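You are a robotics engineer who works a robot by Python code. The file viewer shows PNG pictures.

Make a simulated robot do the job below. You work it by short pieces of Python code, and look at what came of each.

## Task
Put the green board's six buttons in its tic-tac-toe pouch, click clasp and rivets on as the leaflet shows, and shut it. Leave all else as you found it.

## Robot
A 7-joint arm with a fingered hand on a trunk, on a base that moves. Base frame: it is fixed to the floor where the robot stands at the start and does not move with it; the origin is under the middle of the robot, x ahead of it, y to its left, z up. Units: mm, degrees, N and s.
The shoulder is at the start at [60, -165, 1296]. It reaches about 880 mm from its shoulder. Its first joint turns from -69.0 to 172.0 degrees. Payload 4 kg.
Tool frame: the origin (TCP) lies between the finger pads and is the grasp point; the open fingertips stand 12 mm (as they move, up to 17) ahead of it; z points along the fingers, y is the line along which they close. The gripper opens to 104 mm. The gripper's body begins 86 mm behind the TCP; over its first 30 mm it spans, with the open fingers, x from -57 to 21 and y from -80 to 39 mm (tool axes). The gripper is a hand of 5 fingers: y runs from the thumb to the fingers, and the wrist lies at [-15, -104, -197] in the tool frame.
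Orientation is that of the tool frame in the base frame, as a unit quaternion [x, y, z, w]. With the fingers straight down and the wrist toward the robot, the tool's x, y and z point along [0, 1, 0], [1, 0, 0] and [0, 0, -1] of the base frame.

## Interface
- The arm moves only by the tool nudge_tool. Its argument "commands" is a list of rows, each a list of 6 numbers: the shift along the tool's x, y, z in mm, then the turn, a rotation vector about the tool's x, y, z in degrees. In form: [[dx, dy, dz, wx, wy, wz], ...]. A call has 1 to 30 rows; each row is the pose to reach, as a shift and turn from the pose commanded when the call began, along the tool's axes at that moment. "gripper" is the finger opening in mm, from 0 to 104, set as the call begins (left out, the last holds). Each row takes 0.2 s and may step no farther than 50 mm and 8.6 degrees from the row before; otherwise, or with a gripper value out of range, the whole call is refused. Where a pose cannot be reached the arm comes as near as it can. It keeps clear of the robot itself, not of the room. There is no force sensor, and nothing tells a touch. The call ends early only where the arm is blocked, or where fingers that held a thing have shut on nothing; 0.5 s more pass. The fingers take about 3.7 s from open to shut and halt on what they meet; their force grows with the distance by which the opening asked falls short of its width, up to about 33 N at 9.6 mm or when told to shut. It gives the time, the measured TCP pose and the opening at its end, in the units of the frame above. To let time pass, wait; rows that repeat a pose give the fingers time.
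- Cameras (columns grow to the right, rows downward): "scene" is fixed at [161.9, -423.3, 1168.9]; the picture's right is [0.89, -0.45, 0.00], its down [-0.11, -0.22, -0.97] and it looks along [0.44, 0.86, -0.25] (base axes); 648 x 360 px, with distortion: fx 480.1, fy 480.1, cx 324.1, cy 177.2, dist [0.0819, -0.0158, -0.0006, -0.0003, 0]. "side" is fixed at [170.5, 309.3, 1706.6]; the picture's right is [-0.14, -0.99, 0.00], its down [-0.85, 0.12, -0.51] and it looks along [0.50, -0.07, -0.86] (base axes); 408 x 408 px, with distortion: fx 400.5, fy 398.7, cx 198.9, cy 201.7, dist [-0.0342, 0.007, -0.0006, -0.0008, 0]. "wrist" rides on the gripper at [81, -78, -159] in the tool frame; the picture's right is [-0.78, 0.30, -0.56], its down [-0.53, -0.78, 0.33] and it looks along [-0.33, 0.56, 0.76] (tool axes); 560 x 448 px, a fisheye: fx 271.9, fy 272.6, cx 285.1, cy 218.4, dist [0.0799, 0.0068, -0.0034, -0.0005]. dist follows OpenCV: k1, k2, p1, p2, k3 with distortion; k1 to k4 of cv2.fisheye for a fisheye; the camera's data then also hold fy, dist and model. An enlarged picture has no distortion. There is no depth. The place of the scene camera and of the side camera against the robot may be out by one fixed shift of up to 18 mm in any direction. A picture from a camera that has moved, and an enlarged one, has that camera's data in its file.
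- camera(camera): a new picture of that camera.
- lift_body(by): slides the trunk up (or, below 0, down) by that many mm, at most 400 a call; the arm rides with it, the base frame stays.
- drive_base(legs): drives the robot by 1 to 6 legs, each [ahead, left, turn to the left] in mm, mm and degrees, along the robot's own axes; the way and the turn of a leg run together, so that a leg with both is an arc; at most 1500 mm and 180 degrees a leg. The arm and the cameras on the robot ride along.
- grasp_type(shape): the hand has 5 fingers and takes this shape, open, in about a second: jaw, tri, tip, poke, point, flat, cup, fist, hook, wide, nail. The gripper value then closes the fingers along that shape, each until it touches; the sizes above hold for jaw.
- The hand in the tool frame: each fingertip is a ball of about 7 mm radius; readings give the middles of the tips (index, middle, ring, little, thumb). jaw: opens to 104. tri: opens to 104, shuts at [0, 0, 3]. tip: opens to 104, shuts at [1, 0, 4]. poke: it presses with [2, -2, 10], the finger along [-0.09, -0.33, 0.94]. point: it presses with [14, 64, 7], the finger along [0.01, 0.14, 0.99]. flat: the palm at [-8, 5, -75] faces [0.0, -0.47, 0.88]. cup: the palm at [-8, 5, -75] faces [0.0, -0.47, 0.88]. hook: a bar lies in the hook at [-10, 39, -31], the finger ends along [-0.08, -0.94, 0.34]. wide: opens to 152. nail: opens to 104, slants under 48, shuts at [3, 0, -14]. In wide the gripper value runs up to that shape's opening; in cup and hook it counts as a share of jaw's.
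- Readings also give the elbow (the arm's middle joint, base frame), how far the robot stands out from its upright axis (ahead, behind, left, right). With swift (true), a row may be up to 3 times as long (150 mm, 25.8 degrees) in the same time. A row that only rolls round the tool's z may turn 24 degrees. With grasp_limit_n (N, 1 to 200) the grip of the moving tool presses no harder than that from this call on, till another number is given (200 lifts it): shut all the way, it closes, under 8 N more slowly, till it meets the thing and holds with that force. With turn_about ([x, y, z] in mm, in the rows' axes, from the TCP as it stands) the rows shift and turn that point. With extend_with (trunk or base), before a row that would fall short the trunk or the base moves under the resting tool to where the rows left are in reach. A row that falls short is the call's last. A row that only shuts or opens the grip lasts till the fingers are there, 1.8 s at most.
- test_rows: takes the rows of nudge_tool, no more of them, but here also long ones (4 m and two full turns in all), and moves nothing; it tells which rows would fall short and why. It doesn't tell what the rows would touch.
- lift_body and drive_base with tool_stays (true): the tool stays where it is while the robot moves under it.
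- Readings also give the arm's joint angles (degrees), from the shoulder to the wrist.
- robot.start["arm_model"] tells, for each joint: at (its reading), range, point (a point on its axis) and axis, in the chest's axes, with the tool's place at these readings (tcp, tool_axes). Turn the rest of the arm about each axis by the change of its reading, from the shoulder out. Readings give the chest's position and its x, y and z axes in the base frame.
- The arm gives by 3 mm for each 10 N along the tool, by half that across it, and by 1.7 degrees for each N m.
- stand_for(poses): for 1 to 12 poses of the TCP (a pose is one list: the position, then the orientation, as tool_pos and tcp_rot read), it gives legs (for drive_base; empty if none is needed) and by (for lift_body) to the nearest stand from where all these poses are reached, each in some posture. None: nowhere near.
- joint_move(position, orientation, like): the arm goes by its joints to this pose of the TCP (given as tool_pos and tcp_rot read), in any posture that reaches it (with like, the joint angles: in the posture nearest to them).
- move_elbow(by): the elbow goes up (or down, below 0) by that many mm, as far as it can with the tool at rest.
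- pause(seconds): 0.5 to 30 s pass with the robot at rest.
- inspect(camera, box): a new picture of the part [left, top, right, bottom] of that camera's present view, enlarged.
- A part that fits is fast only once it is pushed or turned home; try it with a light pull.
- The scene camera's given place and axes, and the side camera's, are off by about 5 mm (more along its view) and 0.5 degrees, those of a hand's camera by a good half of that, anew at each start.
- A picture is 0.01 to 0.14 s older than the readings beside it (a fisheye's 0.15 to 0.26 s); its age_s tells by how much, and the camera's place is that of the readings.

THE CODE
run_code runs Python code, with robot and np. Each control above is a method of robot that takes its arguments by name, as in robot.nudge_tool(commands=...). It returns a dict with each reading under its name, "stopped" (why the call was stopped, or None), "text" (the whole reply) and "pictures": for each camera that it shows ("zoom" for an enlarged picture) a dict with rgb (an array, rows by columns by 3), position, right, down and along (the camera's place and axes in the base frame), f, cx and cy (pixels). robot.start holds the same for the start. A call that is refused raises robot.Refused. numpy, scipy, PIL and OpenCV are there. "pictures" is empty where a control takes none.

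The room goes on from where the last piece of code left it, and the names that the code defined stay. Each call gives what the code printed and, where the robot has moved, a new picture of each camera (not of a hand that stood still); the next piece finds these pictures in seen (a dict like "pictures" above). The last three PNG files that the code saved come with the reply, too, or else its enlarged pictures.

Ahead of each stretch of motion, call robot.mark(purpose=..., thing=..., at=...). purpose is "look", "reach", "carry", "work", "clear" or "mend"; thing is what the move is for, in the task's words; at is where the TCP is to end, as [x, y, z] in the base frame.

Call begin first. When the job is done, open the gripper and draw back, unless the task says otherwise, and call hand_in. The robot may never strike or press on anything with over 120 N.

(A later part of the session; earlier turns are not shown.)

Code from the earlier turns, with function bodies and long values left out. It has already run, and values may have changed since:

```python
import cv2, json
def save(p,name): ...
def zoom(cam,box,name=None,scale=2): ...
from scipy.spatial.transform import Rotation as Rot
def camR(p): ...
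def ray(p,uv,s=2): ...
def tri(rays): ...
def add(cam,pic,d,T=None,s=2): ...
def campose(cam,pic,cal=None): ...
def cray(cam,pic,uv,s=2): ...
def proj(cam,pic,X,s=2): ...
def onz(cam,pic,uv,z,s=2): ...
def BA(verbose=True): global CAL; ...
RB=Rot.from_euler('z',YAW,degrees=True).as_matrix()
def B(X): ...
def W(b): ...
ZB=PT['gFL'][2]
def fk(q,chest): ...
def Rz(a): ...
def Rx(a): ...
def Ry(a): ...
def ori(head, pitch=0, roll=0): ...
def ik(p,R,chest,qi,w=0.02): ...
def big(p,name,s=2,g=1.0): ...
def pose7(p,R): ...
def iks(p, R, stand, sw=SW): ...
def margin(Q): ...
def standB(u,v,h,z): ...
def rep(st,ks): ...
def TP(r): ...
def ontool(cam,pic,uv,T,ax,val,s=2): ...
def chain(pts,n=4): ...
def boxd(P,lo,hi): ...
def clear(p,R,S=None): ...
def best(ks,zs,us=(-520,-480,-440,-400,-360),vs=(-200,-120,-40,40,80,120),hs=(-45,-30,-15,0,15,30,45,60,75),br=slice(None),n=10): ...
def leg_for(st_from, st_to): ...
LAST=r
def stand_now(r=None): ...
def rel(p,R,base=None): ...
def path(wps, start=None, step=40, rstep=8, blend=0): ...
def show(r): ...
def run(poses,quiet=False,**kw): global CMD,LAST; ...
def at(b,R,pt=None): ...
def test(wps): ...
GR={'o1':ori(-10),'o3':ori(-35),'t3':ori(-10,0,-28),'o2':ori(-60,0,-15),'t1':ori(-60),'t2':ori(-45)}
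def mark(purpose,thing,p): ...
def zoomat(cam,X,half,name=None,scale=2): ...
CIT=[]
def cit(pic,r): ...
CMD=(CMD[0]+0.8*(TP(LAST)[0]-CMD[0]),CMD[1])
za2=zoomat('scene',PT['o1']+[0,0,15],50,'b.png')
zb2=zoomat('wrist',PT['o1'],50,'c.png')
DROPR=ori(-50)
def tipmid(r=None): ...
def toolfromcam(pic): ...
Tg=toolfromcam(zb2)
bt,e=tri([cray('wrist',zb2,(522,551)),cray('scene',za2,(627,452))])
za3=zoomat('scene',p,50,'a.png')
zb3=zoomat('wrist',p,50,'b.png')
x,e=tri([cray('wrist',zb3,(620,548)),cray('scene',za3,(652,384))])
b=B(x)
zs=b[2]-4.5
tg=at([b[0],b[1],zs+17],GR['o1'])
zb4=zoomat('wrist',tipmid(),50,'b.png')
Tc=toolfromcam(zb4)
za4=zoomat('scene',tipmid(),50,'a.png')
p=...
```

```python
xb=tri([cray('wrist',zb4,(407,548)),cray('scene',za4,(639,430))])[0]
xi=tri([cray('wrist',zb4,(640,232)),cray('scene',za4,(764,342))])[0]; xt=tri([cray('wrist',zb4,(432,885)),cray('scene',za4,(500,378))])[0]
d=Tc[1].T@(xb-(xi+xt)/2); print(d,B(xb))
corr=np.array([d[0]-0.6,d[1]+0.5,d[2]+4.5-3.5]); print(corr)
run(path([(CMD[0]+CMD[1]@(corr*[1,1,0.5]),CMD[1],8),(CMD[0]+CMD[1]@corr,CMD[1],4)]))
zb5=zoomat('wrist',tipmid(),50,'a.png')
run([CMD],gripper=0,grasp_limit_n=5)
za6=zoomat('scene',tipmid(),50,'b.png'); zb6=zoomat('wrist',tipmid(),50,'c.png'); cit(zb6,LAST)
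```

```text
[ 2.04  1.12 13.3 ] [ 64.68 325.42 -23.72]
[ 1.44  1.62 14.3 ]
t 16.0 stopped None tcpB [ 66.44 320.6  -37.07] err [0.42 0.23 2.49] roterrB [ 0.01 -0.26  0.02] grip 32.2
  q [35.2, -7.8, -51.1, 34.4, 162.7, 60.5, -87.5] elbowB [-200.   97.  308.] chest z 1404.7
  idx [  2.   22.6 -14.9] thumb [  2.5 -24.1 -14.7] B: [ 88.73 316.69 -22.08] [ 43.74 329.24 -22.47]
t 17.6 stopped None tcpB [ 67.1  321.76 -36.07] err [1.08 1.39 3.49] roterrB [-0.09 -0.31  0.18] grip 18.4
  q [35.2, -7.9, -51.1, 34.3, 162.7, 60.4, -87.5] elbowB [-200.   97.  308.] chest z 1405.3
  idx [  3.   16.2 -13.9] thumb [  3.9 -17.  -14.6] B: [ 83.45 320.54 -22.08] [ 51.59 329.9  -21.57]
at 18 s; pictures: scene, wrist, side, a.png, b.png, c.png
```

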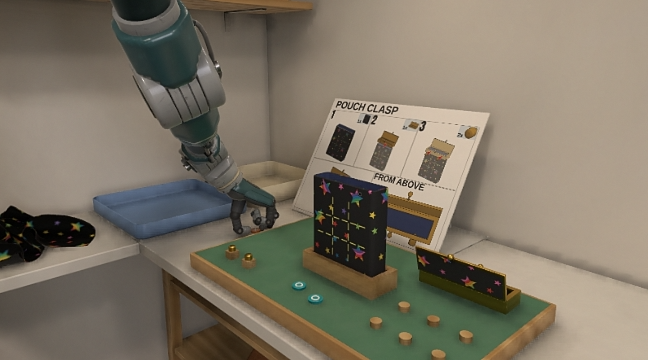

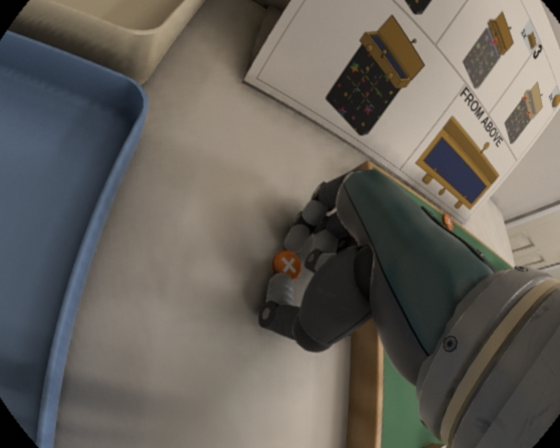

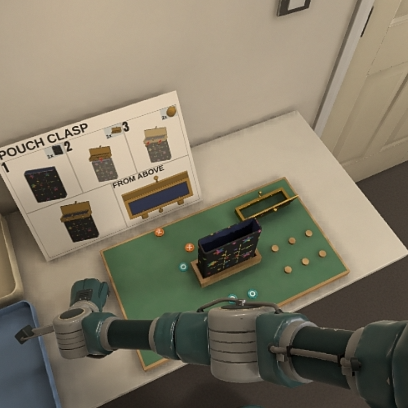

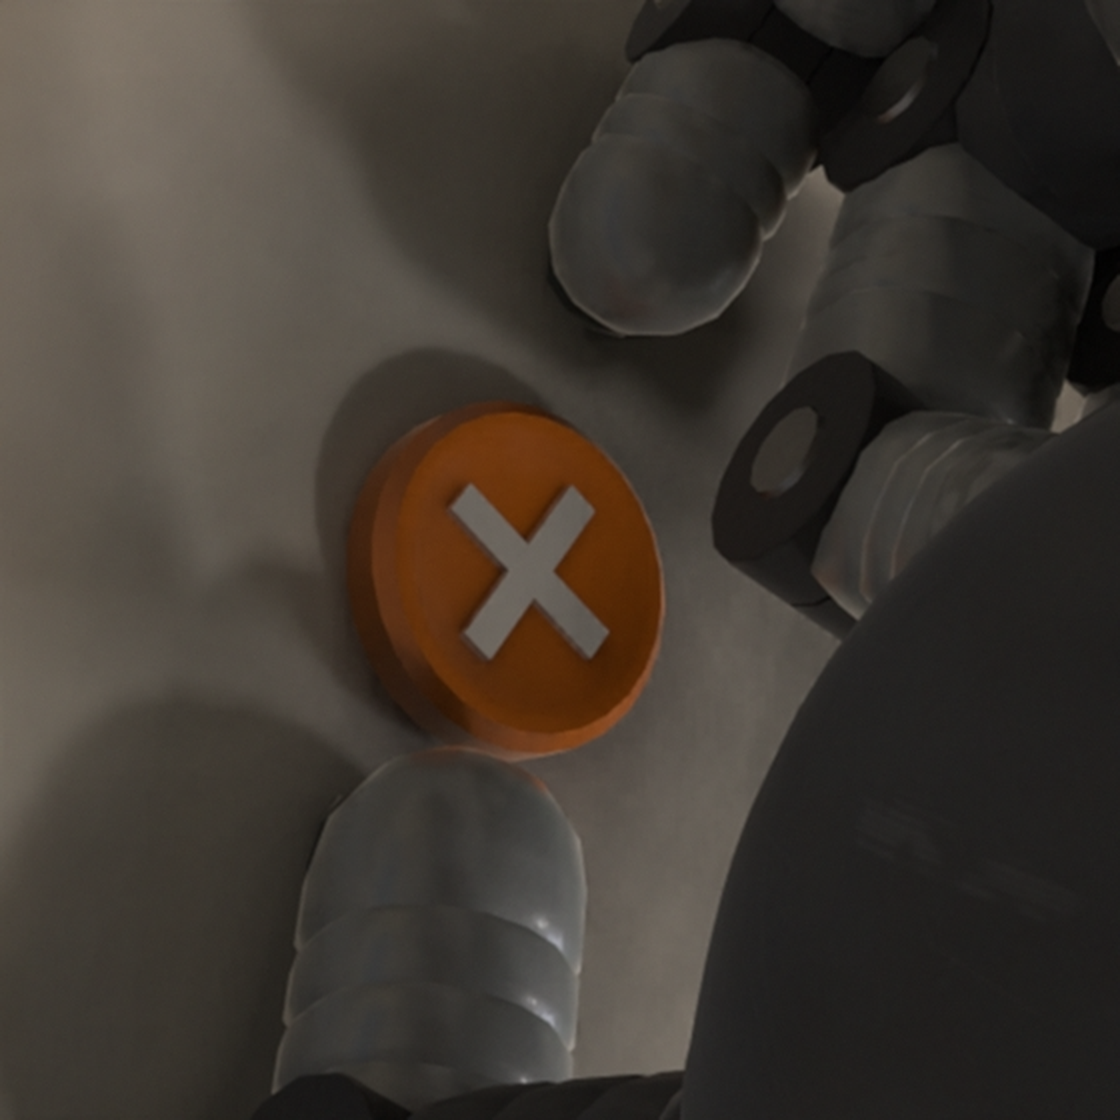

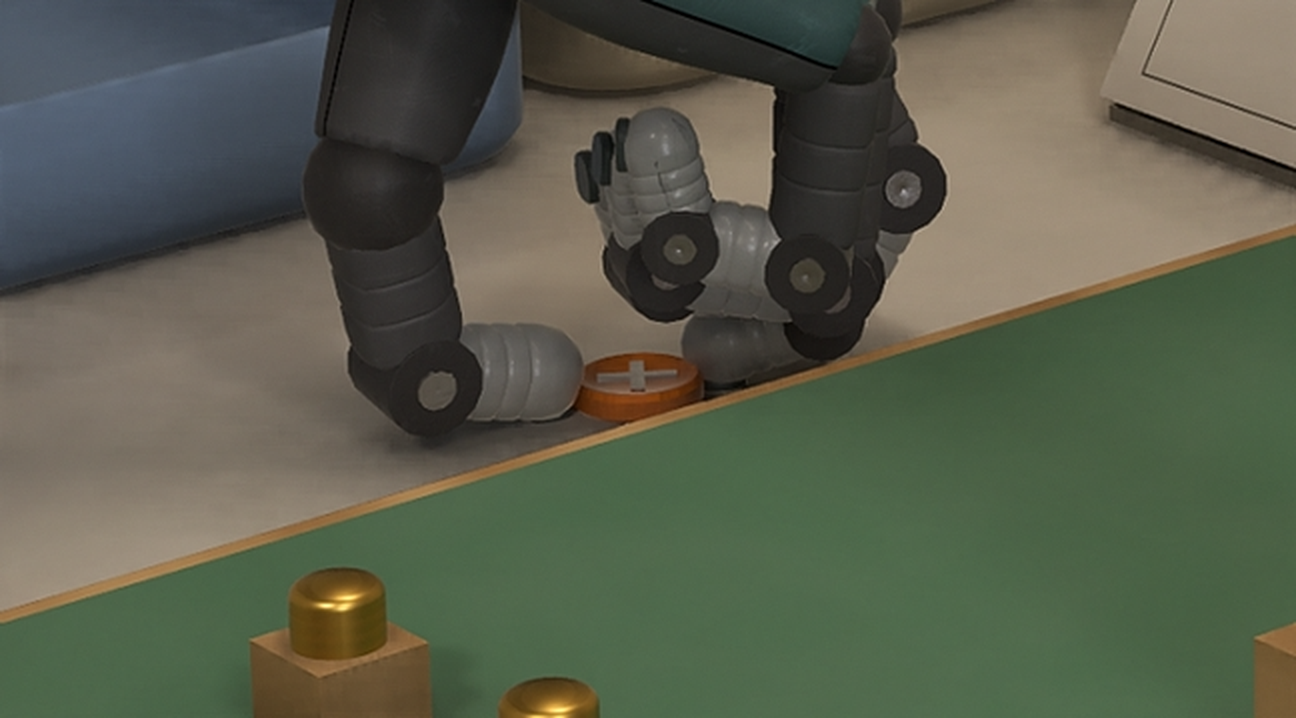

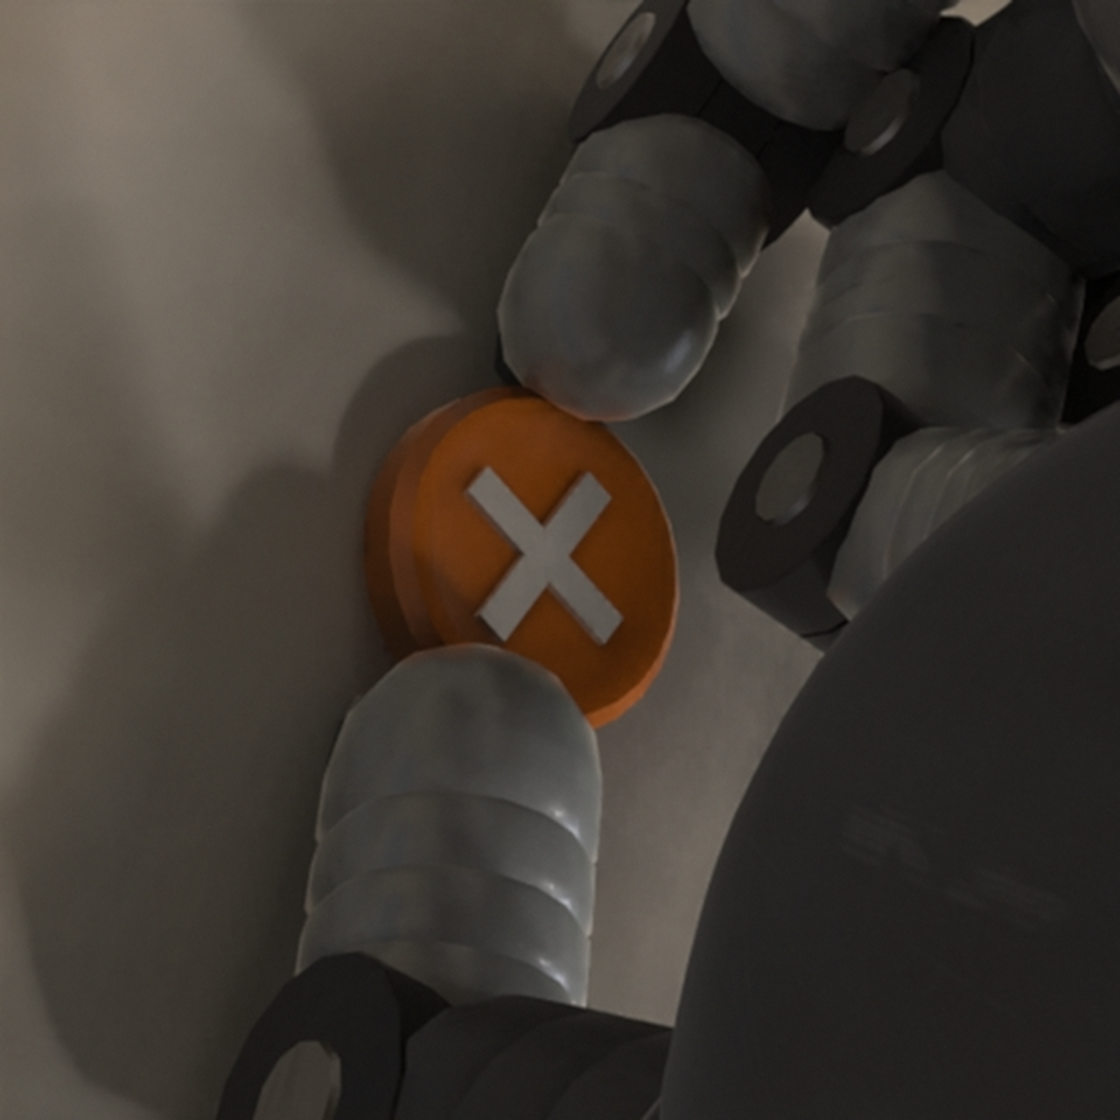

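```python
def relm(zw,zs_,bw,bs,iw,is_,tw,ts):
    Tc=toolfromcam(zw); o={}
    for n,a,c in [('btn',bw,bs),('idx',iw,is_),('thumb',tw,ts)]:
        x,e=tri([cray('wrist',zw,a),cray('scene',zs_,c)]); o[n]=Tc[1].T@(x-Tc[0]); print(n,B(x),e,o[n])
    print('btn-mid',o['btn']-(o['idx']+o['thumb'])/2,'span',np.linalg.norm(o['idx']-o['thumb']))
relm(zb6,za6,(546,553),(638,376),(608,317),(723,351),(461,782),(537,372))
print(ontool('wrist',zb2,(522,551),toolfromcam(zb2),2,-11.7),ontool('wrist',zb6,(546,553),toolfromcam(zb6),2,-11.7),ontool('wrist',zb5,(531,570),toolfromcam(zb5),2,-11.7))
for z,a,c in [(zb2,(588,312),(440,770)),(zb6,(608,317),(461,782)),(zb5,(655,236),(445,885))]: print(ontool('wrist',z,a,toolfromcam(z),2,-14.1),ontool('wrist',z,c,toolfromcam(z),2,-15.1))
```

```text
btn [ 66.74 324.97 -23.69] [0.6, 0.6] [  2.3   -1.41 -12.45]
idx [ 82.61 322.64 -22.43] [0.8, 0.8] [  4.1   14.54 -13.64]
thumb [ 50.97 331.33 -20.86] [0.4, 0.4] [  4.43 -18.27 -15.35]
btn-mid [-1.96  0.45  2.05] span 32.854289141016764
[  2.04  -2.08 -11.7 ] [  1.68  -0.36 -11.7 ] [  2.79  -3.01 -11.7 ]
[  4.19  13.74 -14.1 ] [  4.48 -18.62 -15.1 ]
[  4.03  15.22 -14.1 ] [  4.14 -17.7  -15.1 ]
[  3.12  21.3  -14.1 ] [  3.49 -24.51 -15.1 ]
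at 18 s; pictures: none, as the robot has not moved
```

```python
def tl(d,base=None): b=base or CMD; return (b[0]+b[1]@np.array(d,float),b[1])
run([CMD,CMD,tl([-1,0,-3]),tl([-2.1,0,-3.5]),tl([-2.1,0,-0.5])],gripper=28)
zb5=zoomat('wrist',tipmid(),50,'a.png')
run([CMD],gripper=0,grasp_limit_n=5)
za6=zoomat('scene',tipmid(),50,'b.png'); zb6=zoomat('wrist',tipmid(),50,'c.png'); cit(zb6,LAST)
```

```text
t 19.7 stopped None tcpB [ 65.55 318.99 -36.37] err [0.07 0.64 2.69] roterrB [-0.04 -0.16  0.02] grip 24.9
  q [34.5, -7.3, -50.9, 35.8, 162.7, 61.0, -87.8] elbowB [-202.   96.  308.] chest z 1405.4
  idx [  2.5  18.1 -15.2] thumb [  1.2 -19.3 -16.5] B: [ 83.63 316.74 -21.12] [ 47.17 325.15 -19.93]
t 20.5 stopped None tcpB [ 65.74 318.93 -36.37] err [0.26 0.59 2.69] roterrB [-0.04 -0.16  0.02] grip 20.9
  q [34.5, -7.3, -50.9, 35.8, 162.6, 61.0, -87.7] elbowB [-201.   96.  306.] chest z 1405.3
  idx [  3.   16.1 -15.6] thumb [  2.  -16.7 -16.3] B: [ 82.02 317.68 -20.73] [ 50.08 325.19 -20.12]
at 20 s; pictures: scene, wrist, side, a.png, b.png, c.png
```

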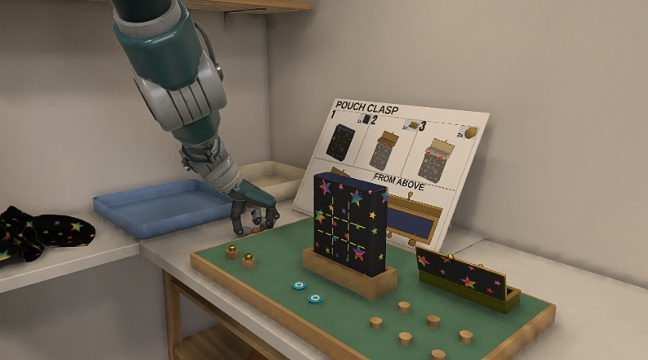

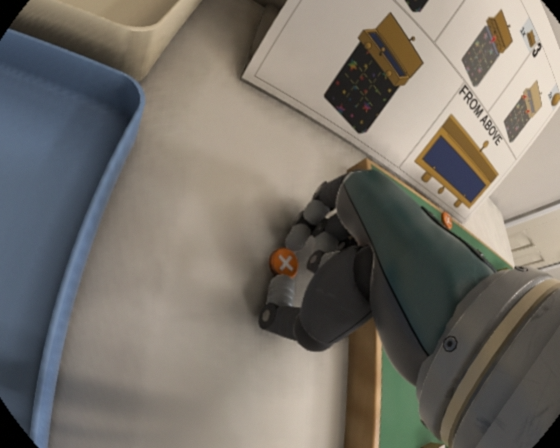

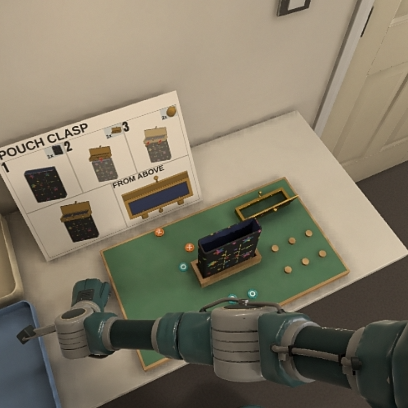

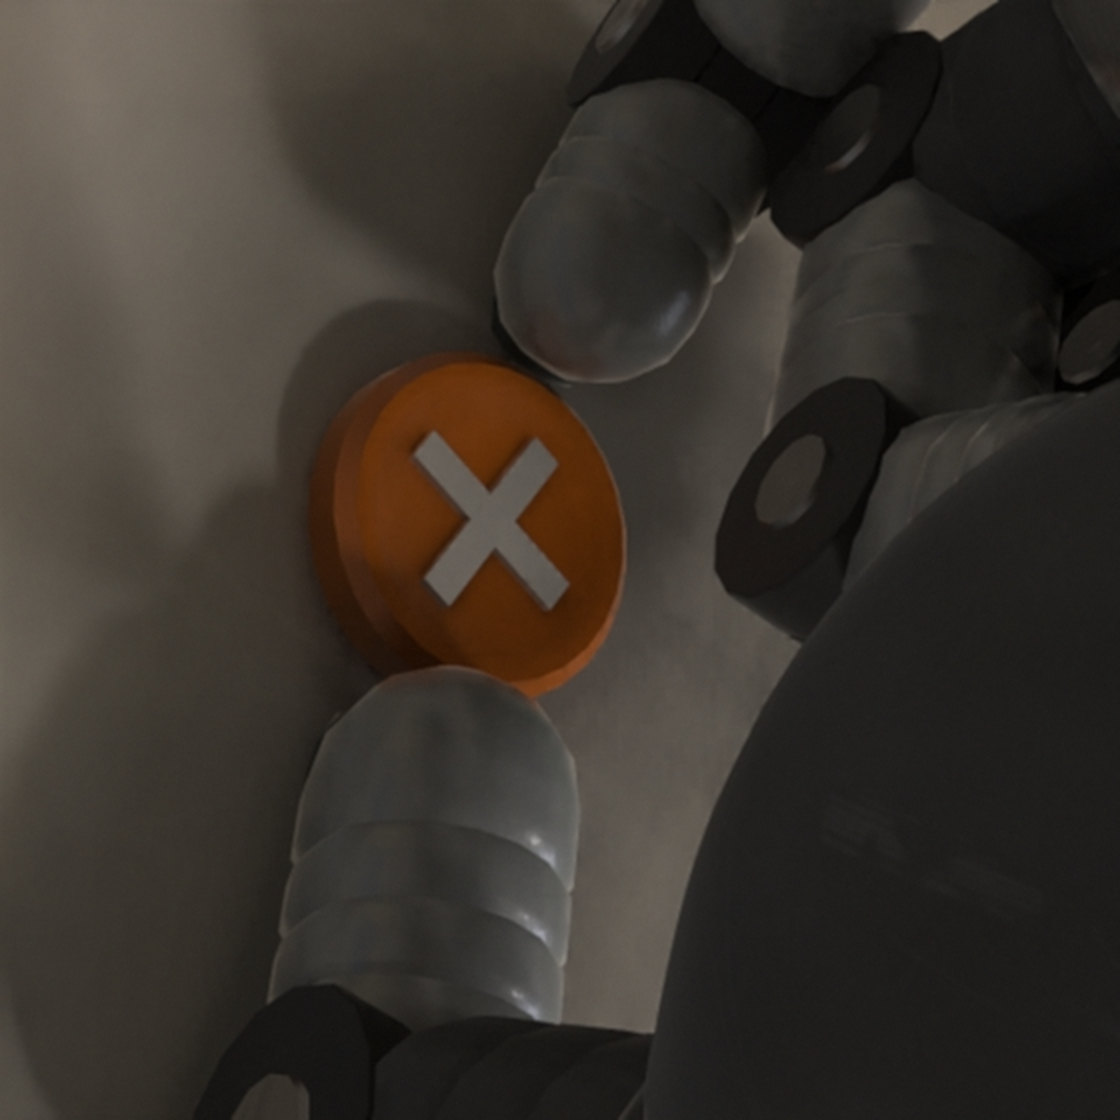

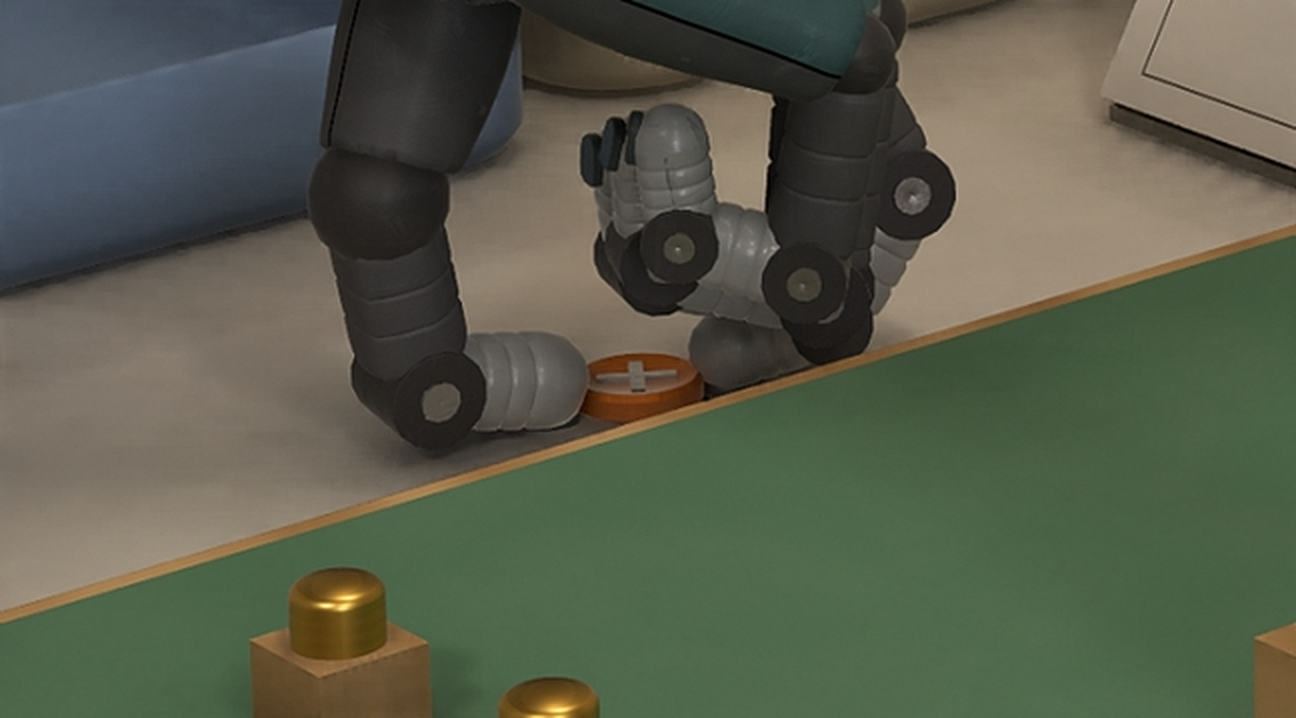

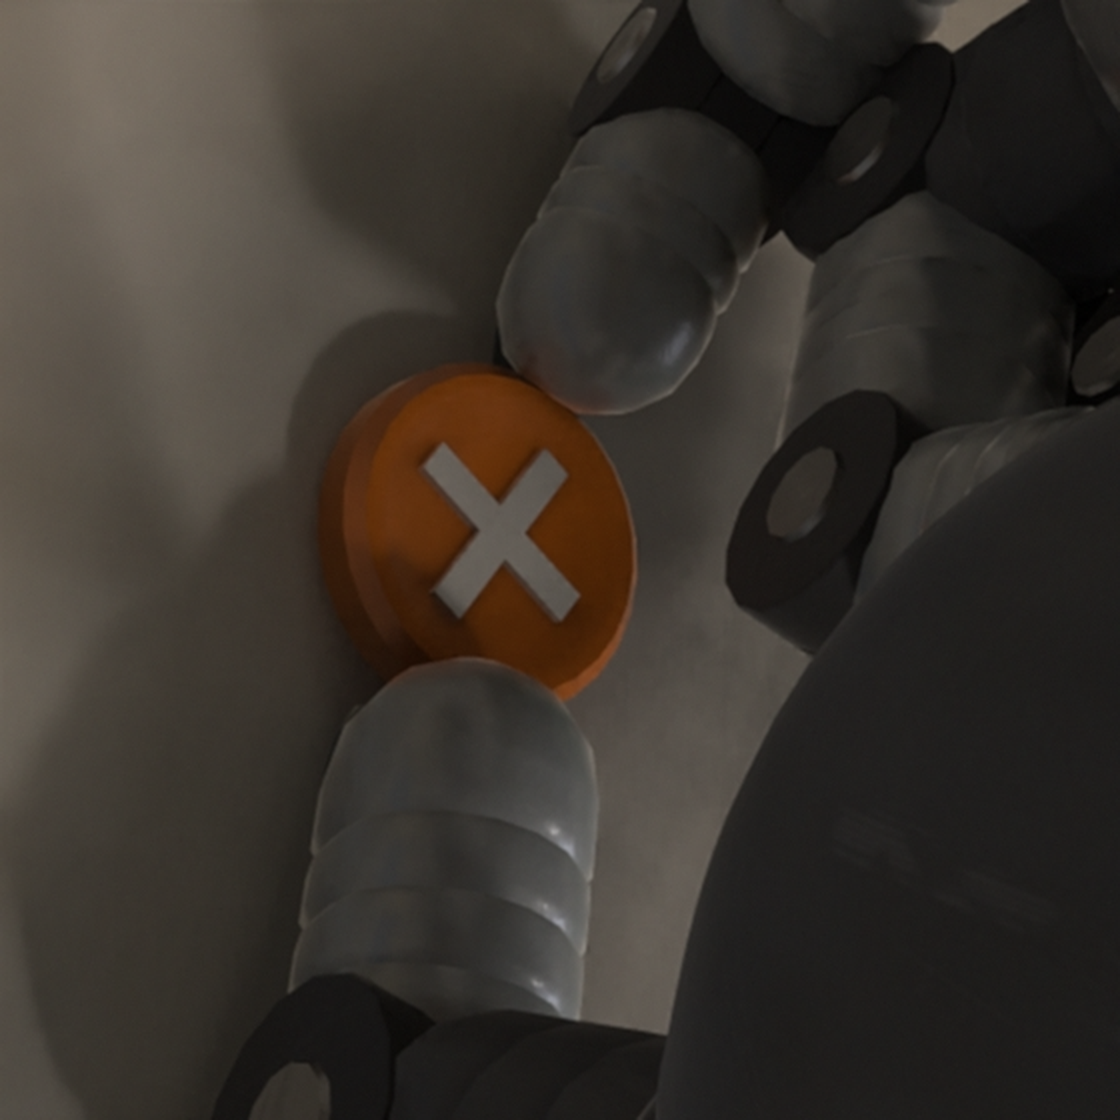

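```python
relm(zb6,za6,(500,530),(638,376),(606,312),(731,354),(457,797),(542,381))
run([CMD,tl([0,0,-2]),tl([0,0,-5]),tl([0,0,-9])])
za7=zoomat('scene',tipmid(),50,'b.png'); zb7=zoomat('wrist',tipmid(),50,'c.png'); cit(zb7,LAST)
```

```text
btn [ 66.33 324.4  -23.44] [0.6, 0.6] [  5.21  -1.3  -12.71]
idx [ 81.67 319.03 -21.72] [0.8, 0.8] [  3.94  14.91 -14.36]
thumb [ 49.15 327.3  -20.88] [0.4, 0.4] [  3.61 -18.64 -15.33]
btn-mid [1.43 0.56 2.14] span 33.57260657761156
t 21.8 stopped None tcpB [ 64.32 319.77 -29.87] err [-1.16  1.43  0.19] roterrB [-0.2  -0.11  0.02] grip 16.2
  q [33.9, -6.5, -50.6, 38.8, 162.8, 63.0, -88.8] elbowB [-199.   88.  304.] chest z 1405.9
  idx [  3.9  15.1 -13.8] thumb [  1.7 -15.9 -15.2] B: [ 79.89 319.68 -16.04] [ 49.37 325.58 -14.72]
at 22 s; pictures: scene, wrist, side, b.png, c.png
```

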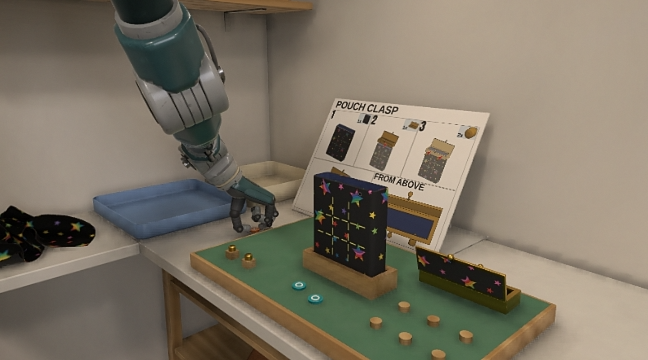

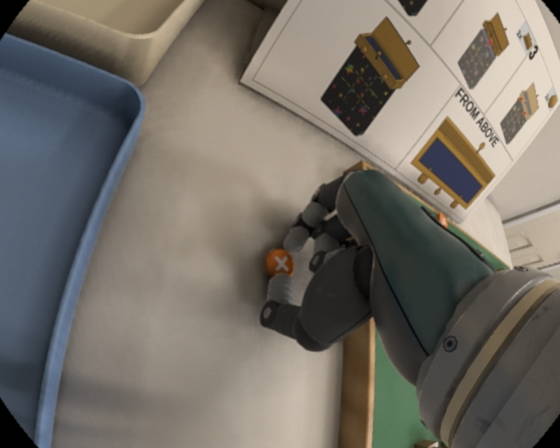

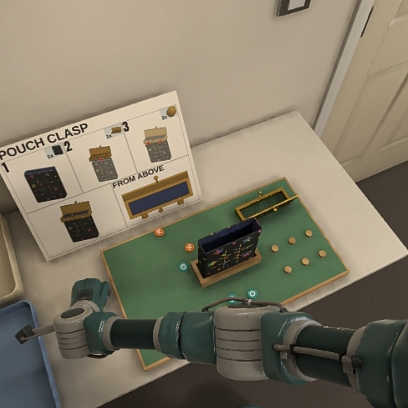

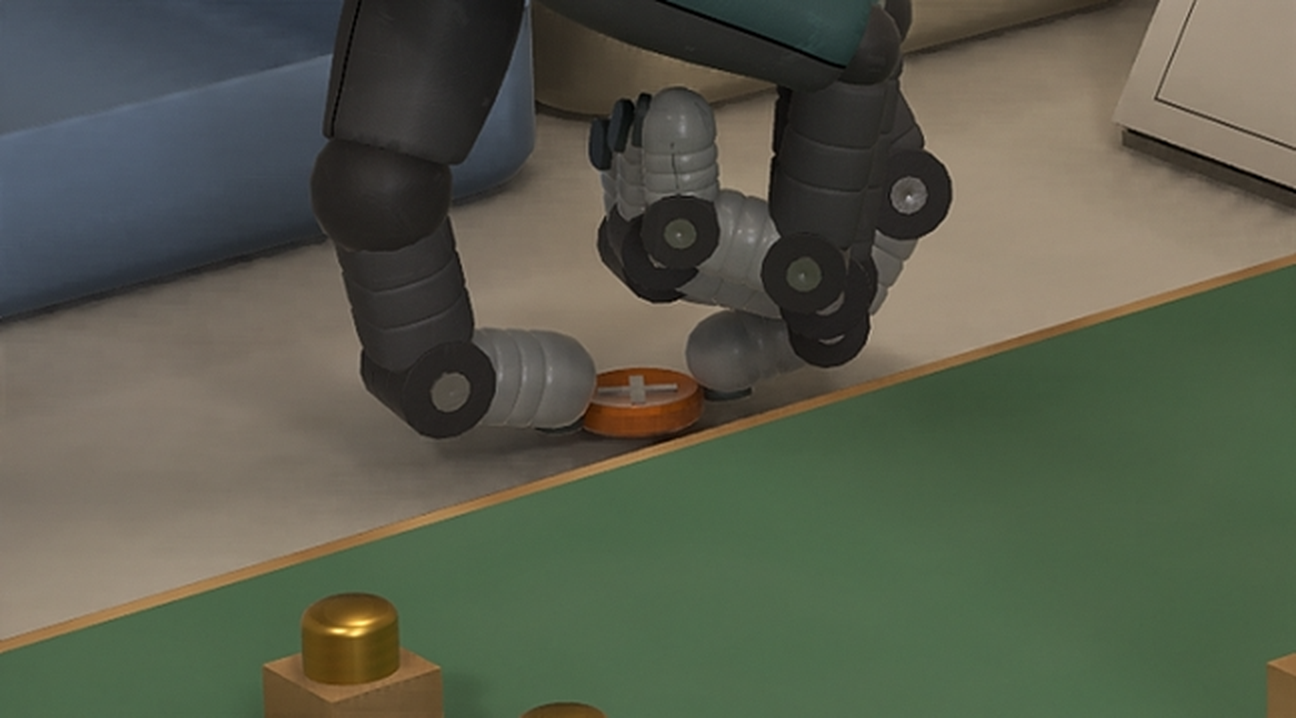

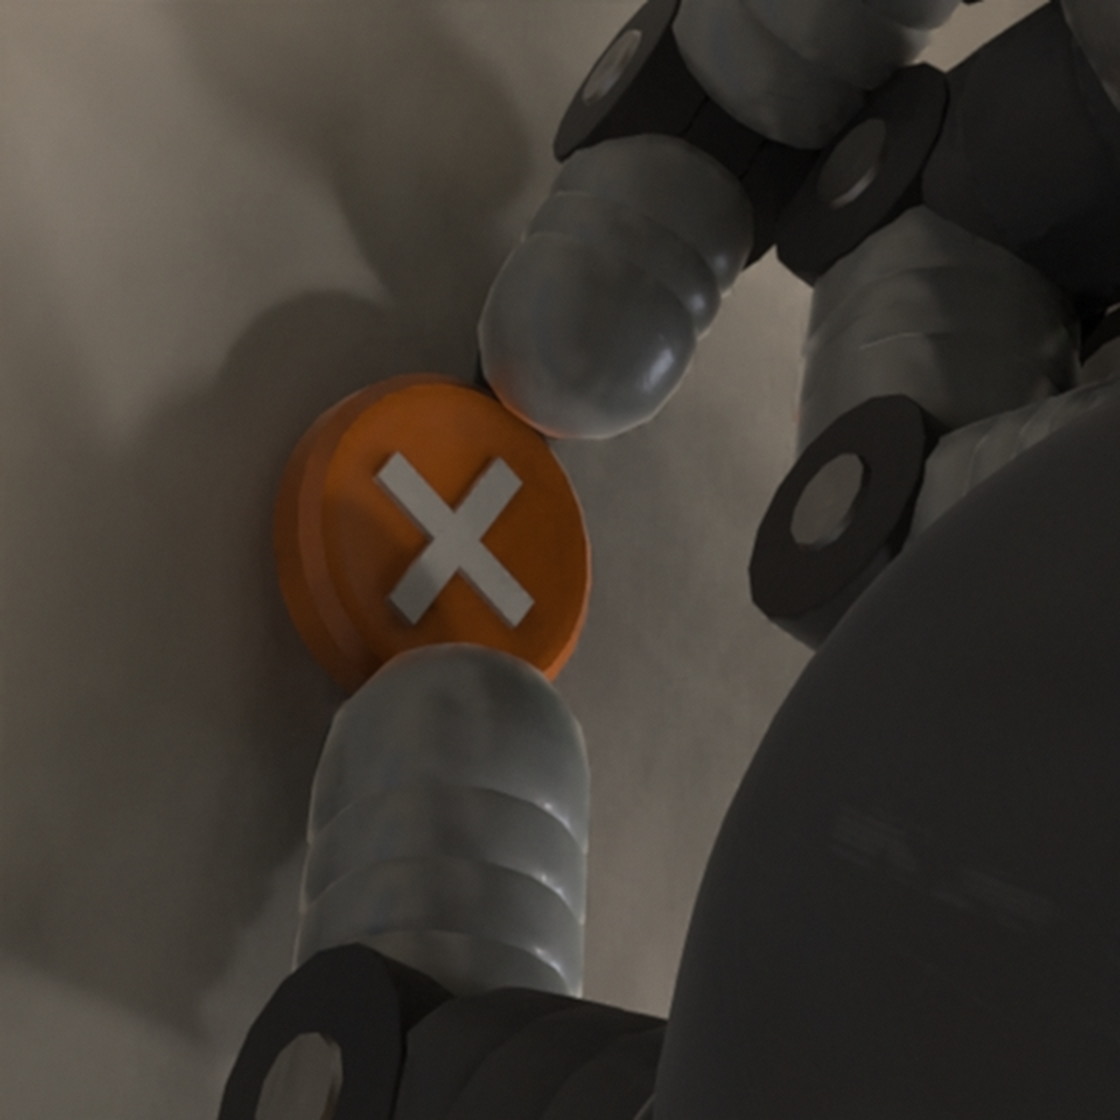

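```python
relm(zb7,za7,(456,539),(638,388),(588,333),(728,351),(450,782),(548,377))
import time
def whitec(z,near,rad=130):
    a=cv2.resize(z['rgb'],None,fx=2,fy=2,interpolation=cv2.INTER_CUBIC); hsv=cv2.cvtColor(a,cv2.COLOR_RGB2HSV)
    col=(((hsv[...,0]<20)&(hsv[...,1]>150))|((hsv[...,0]>78)&(hsv[...,0]<105)&(hsv[...,1]>120)))&(hsv[...,2]>25)
    from scipy import ndimage as ni
    col=ni.binary_opening(col,iterations=1); hole=ni.binary_fill_holes(ni.binary_fill_holes(col)&~col)
    lab,n=ni.label(hole); best=None
    for i in range(1,n+1):
        m=lab==i; A=m.sum()
        if A<60: continue
        c=np.array(ni.center_of_mass(m))[::-1]
        if np.linalg.norm(c-near)<rad and (best is None or A>best[1]): best=(c,A)
    return best
print(whitec(zb7,(456,539)))
time.sleep(1.0)
zb8=zoomat('wrist',tipmid(),50,'c.png'); print(whitec(zb8,(456,539)),zb8['cx'],zb7['cx'],zb8['cy'],zb7['cy'])
```

```text
btn [ 65.12 326.31 -21.32] [0.5, 0.5] [ 6.16 -1.44 -9.18]
idx [ 79.37 320.6  -16.81] [0.4, 0.4] [  4.28  13.81 -13.67]
thumb [ 48.84 328.45 -15.94] [0.4, 0.4] [  4.04 -17.71 -14.59]
btn-mid [2.   0.51 4.95] span 31.5308480785619
(array([453.58, 540.68]), np.int64(13727))
(array([453.53, 540.67]), np.int64(13731)) 246.1 246.1 24.3 24.3
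at 22 s; pictures: c.png
```

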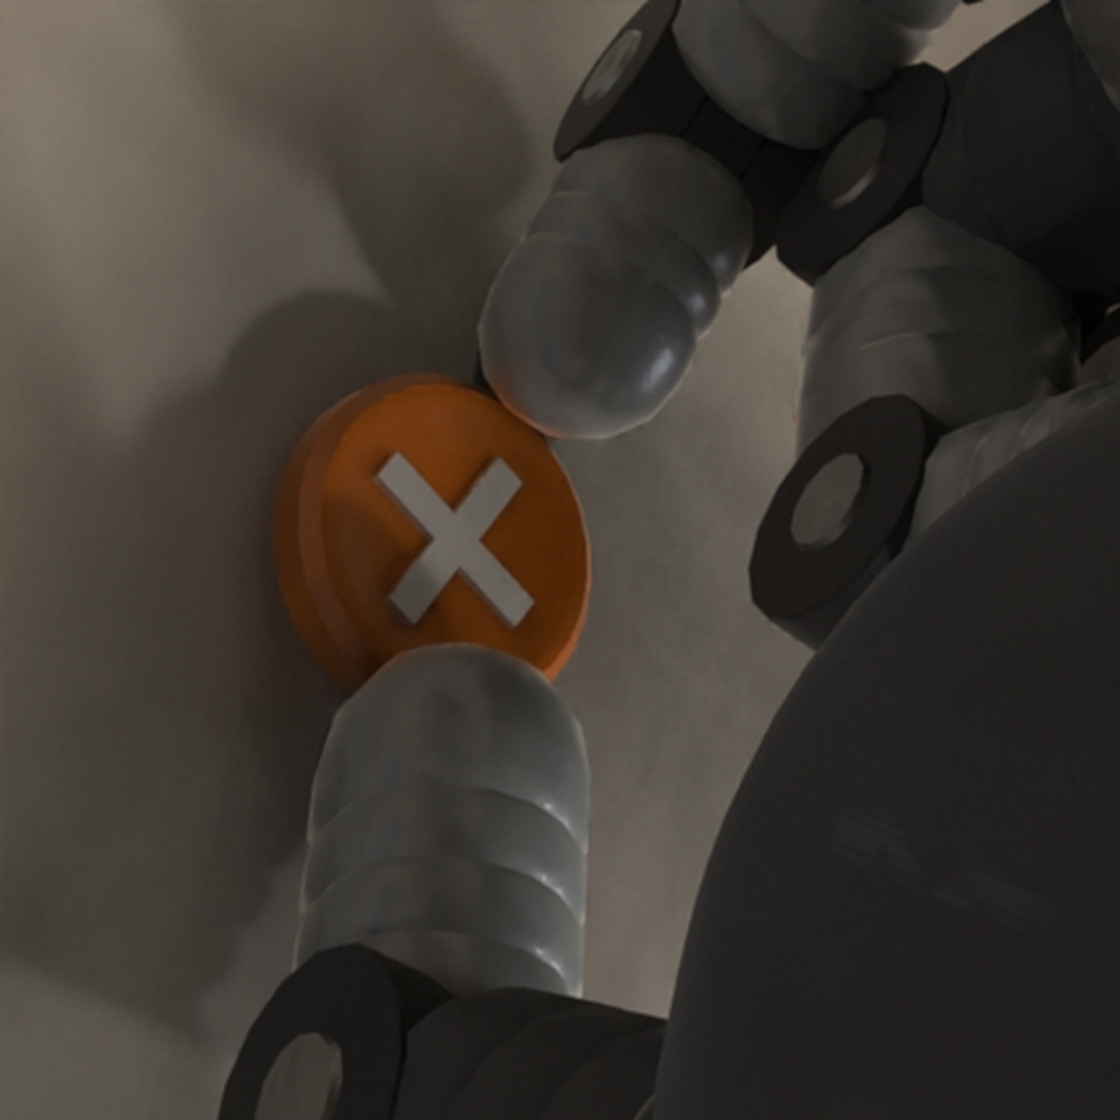

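```python
mark('carry','button',at([18,10,178],DROPR)[0])
run([tl([0,0,-1]),tl([0,0,-2.5]),tl([0,0,-4.5]),tl([0,0,-7])])
za7=zoomat('scene',tipmid(),50,'b.png'); zb7=zoomat('wrist',tipmid(),50,'c.png'); cit(zb7,LAST); print(whitec(zb7,(456,539)),zb7['cx'],zb7['cy'])
```

```text
t 23.0 stopped None tcpB [ 65.65 318.64 -23.27] err [ 0.17  0.3  -0.21] roterrB [-0.2  -0.11  0.02] grip 16.2
  q [33.4, -5.6, -50.2, 41.6, 163.1, 64.7, -89.8] elbowB [-202.   85.  305.] chest z 1405.9
  idx [  3.9  15.1 -13.8] thumb [  1.7 -15.9 -15.2] B: [ 81.22 318.56  -9.44] [ 50.7  324.45  -8.12]
(array([476.03, 551.23]), np.int64(13776)) 257.6 29.9
at 23 s; pictures: scene, wrist, side, b.png, c.png
```

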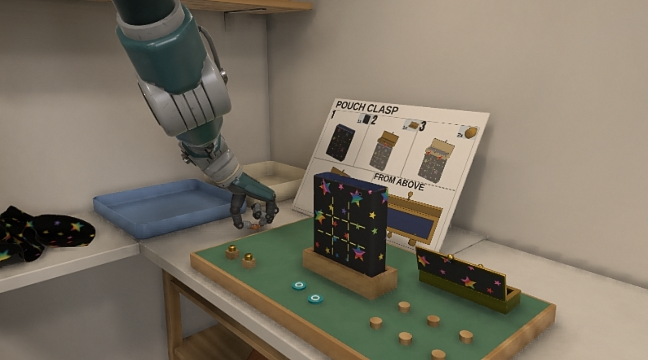

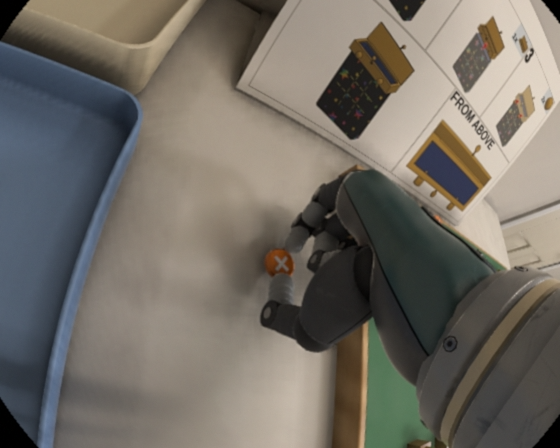

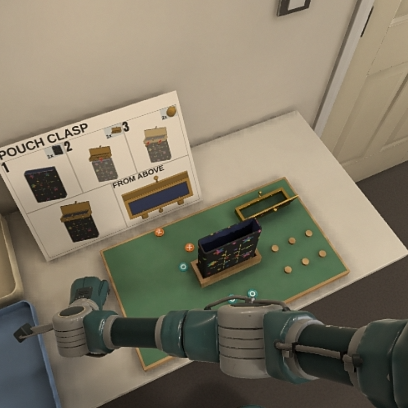

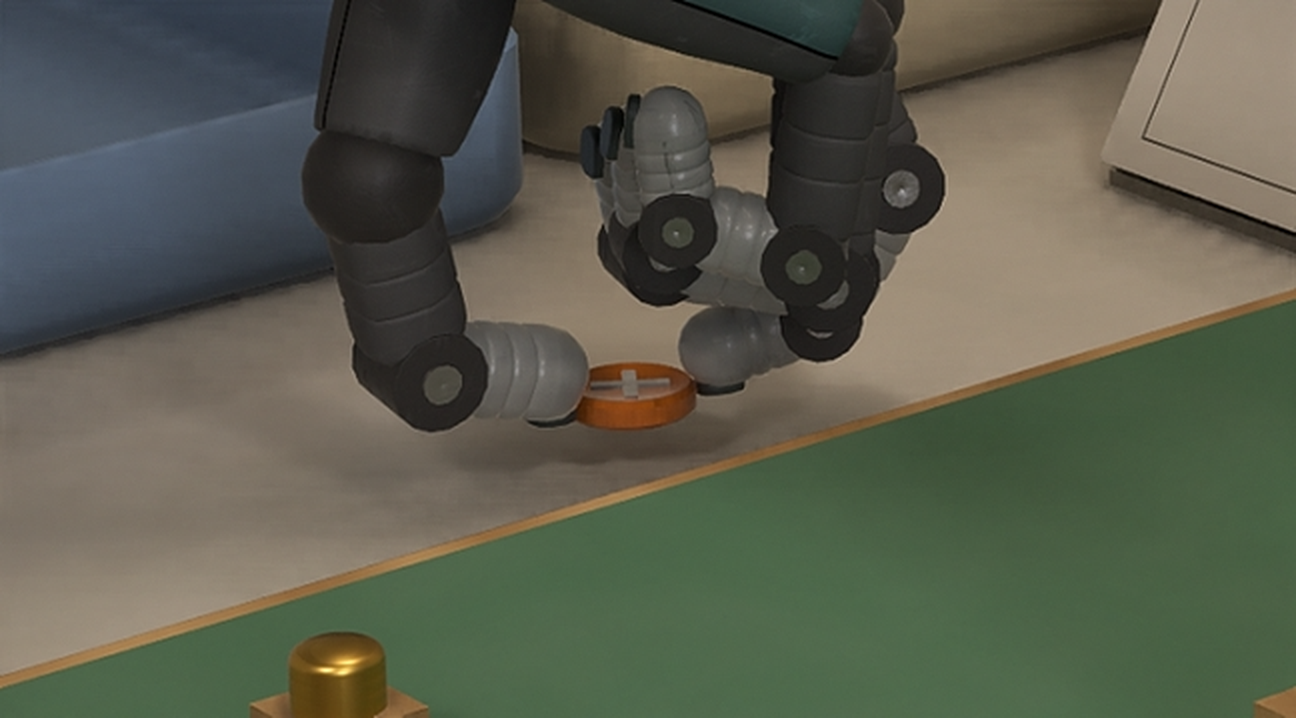

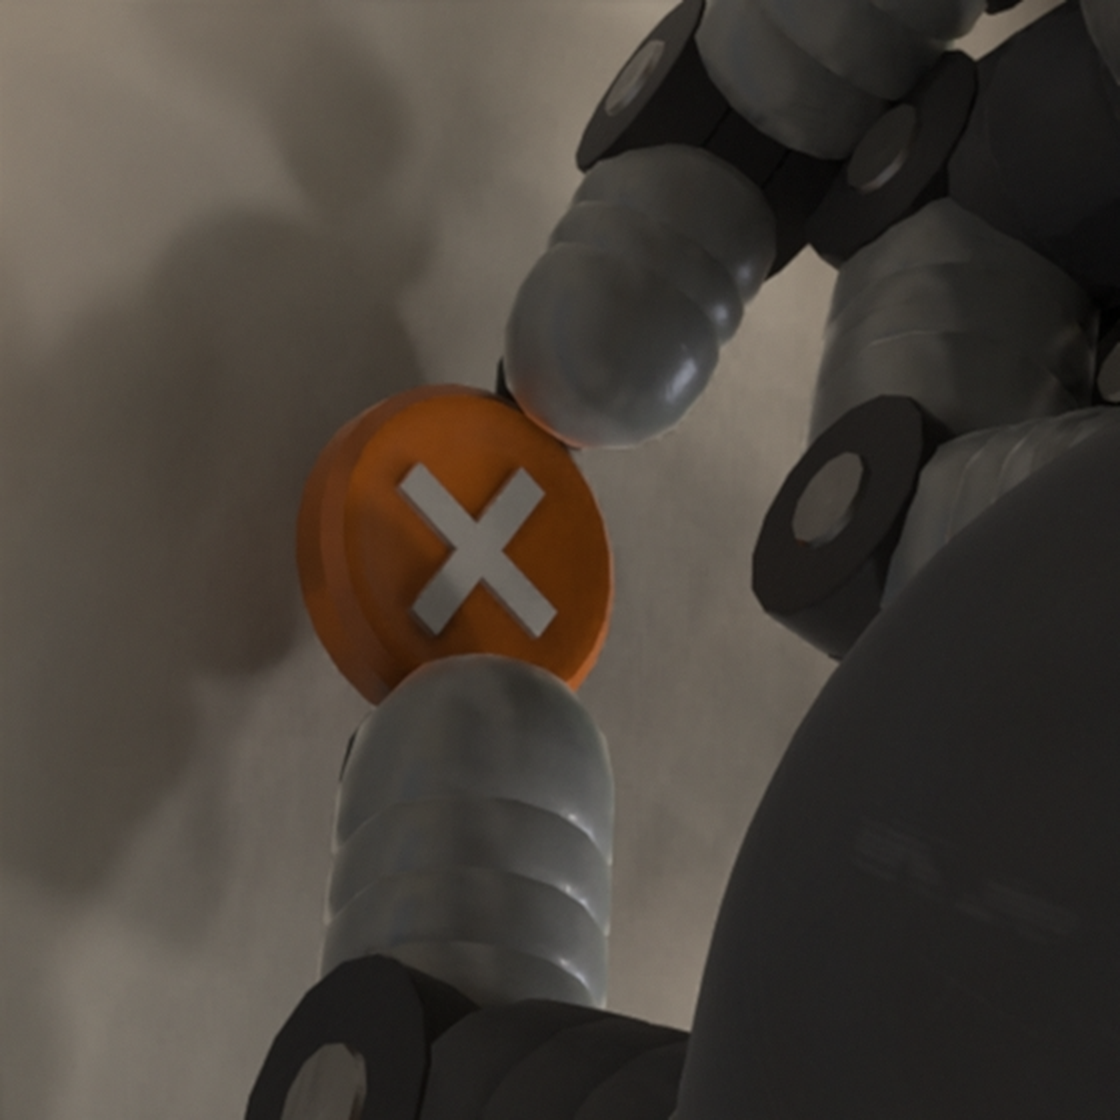

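```python
def flow(wps,vmax=40,acc=10,v0=6,v1=5,rad=40,rmax=7.5,start=None):
    # smooth path: dense polyline, rounded corners, eased speed (mm per row)
    cur=start or CMD; P=[cur[0]];Rs=[cur[1]]; k=vmax/rmax
    for w in wps:
        rv=Rot.from_matrix(cur[1].T@w[1]).as_rotvec(); L=max(np.linalg.norm(w[0]-cur[0]),k*np.degrees(np.linalg.norm(rv))); n=max(1,int(round(L)))
        f=np.arange(1,n+1)[:,None]/n
        P+=list(cur[0]+(w[0]-cur[0])*f); Rs+=list(cur[1]@Rot.from_rotvec(rv*f).as_matrix()); cur=w
    P=np.array(P); Qs=Rot.from_matrix(np.array(Rs)).as_quat(); N=len(P)
    for i in range(1,N):
        if Qs[i]@Qs[i-1]<0: Qs[i]*=-1
    X=np.c_[P,Qs]; C=np.vstack([np.zeros(7),np.cumsum(X,0)]); i=np.arange(N); h=np.minimum(np.minimum(i,N-1-i),int(rad))
    X=(C[i+h+1]-C[i-h])/(2*h+1)[:,None]
    L=N-1; n=1
    while True:
        j=np.arange(n); v=np.minimum(np.minimum(v0+acc*j,v1+acc*(n-1-j)),vmax)
        if v.sum()>=L: break
        n+=1
    s=np.cumsum(v)/v.sum()*L; Y=np.array([np.interp(s,i,X[:,c]) for c in range(7)]).T
    return [(y[:3],Rot.from_quat(y[3:]).as_matrix()) for y in Y]
def minclear(ps,S=None):
    c=[clear(p,R,S) for p,R in ps]; return {k:round(float(min(x[k] for x in c)),1) for k in c[0]}
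BTN=np.array([6.2,-1.4,-7.]); DROPR=ori(-55)
dr=at([18,15,168],DROPR,BTN)
ps=flow([tl([0,0,-60]),at([35,190,195],ori(-35),BTN),at([18,15,195],DROPR,BTN),dr],vmax=32,acc=7,v0=5,v1=4)
print(len(ps),minclear(ps)); test(ps)
run(ps)
za7=zoomat('scene',tipmid(),55,'a.png'); zb7=zoomat('wrist',tipmid(),90,'b.png'); cit(zb7,LAST); zc7=zoomat('side',tipmid(),45,'c.png')
```

```text
19 {'pouch': 3.0, 'holder': 132.6, 'clasp': 122.4, 'rv1': 129.0, 'rv2': 164.6, 'leaf': 103.1}
every row is in reach
t 27.3 stopped None tcpB [ 12.38  11.15 161.33] err [-1.34  0.85  0.33] roterrB [-0.08 -0.24 -0.01] grip 15.4
  q [2.6, 10.7, -8.7, 114.0, 152.3, 108.7, -105.7] elbowB [-311.  -79.  242.] chest z 1405.8
  idx [  2.7  15.2 -12.4] thumb [  1.7 -15.9 -15.2] B: [ 23.26   0.26 173.79] [  4.59  25.17 176.47]
at 27 s; pictures: scene, wrist, side, a.png, b.png, c.png
```

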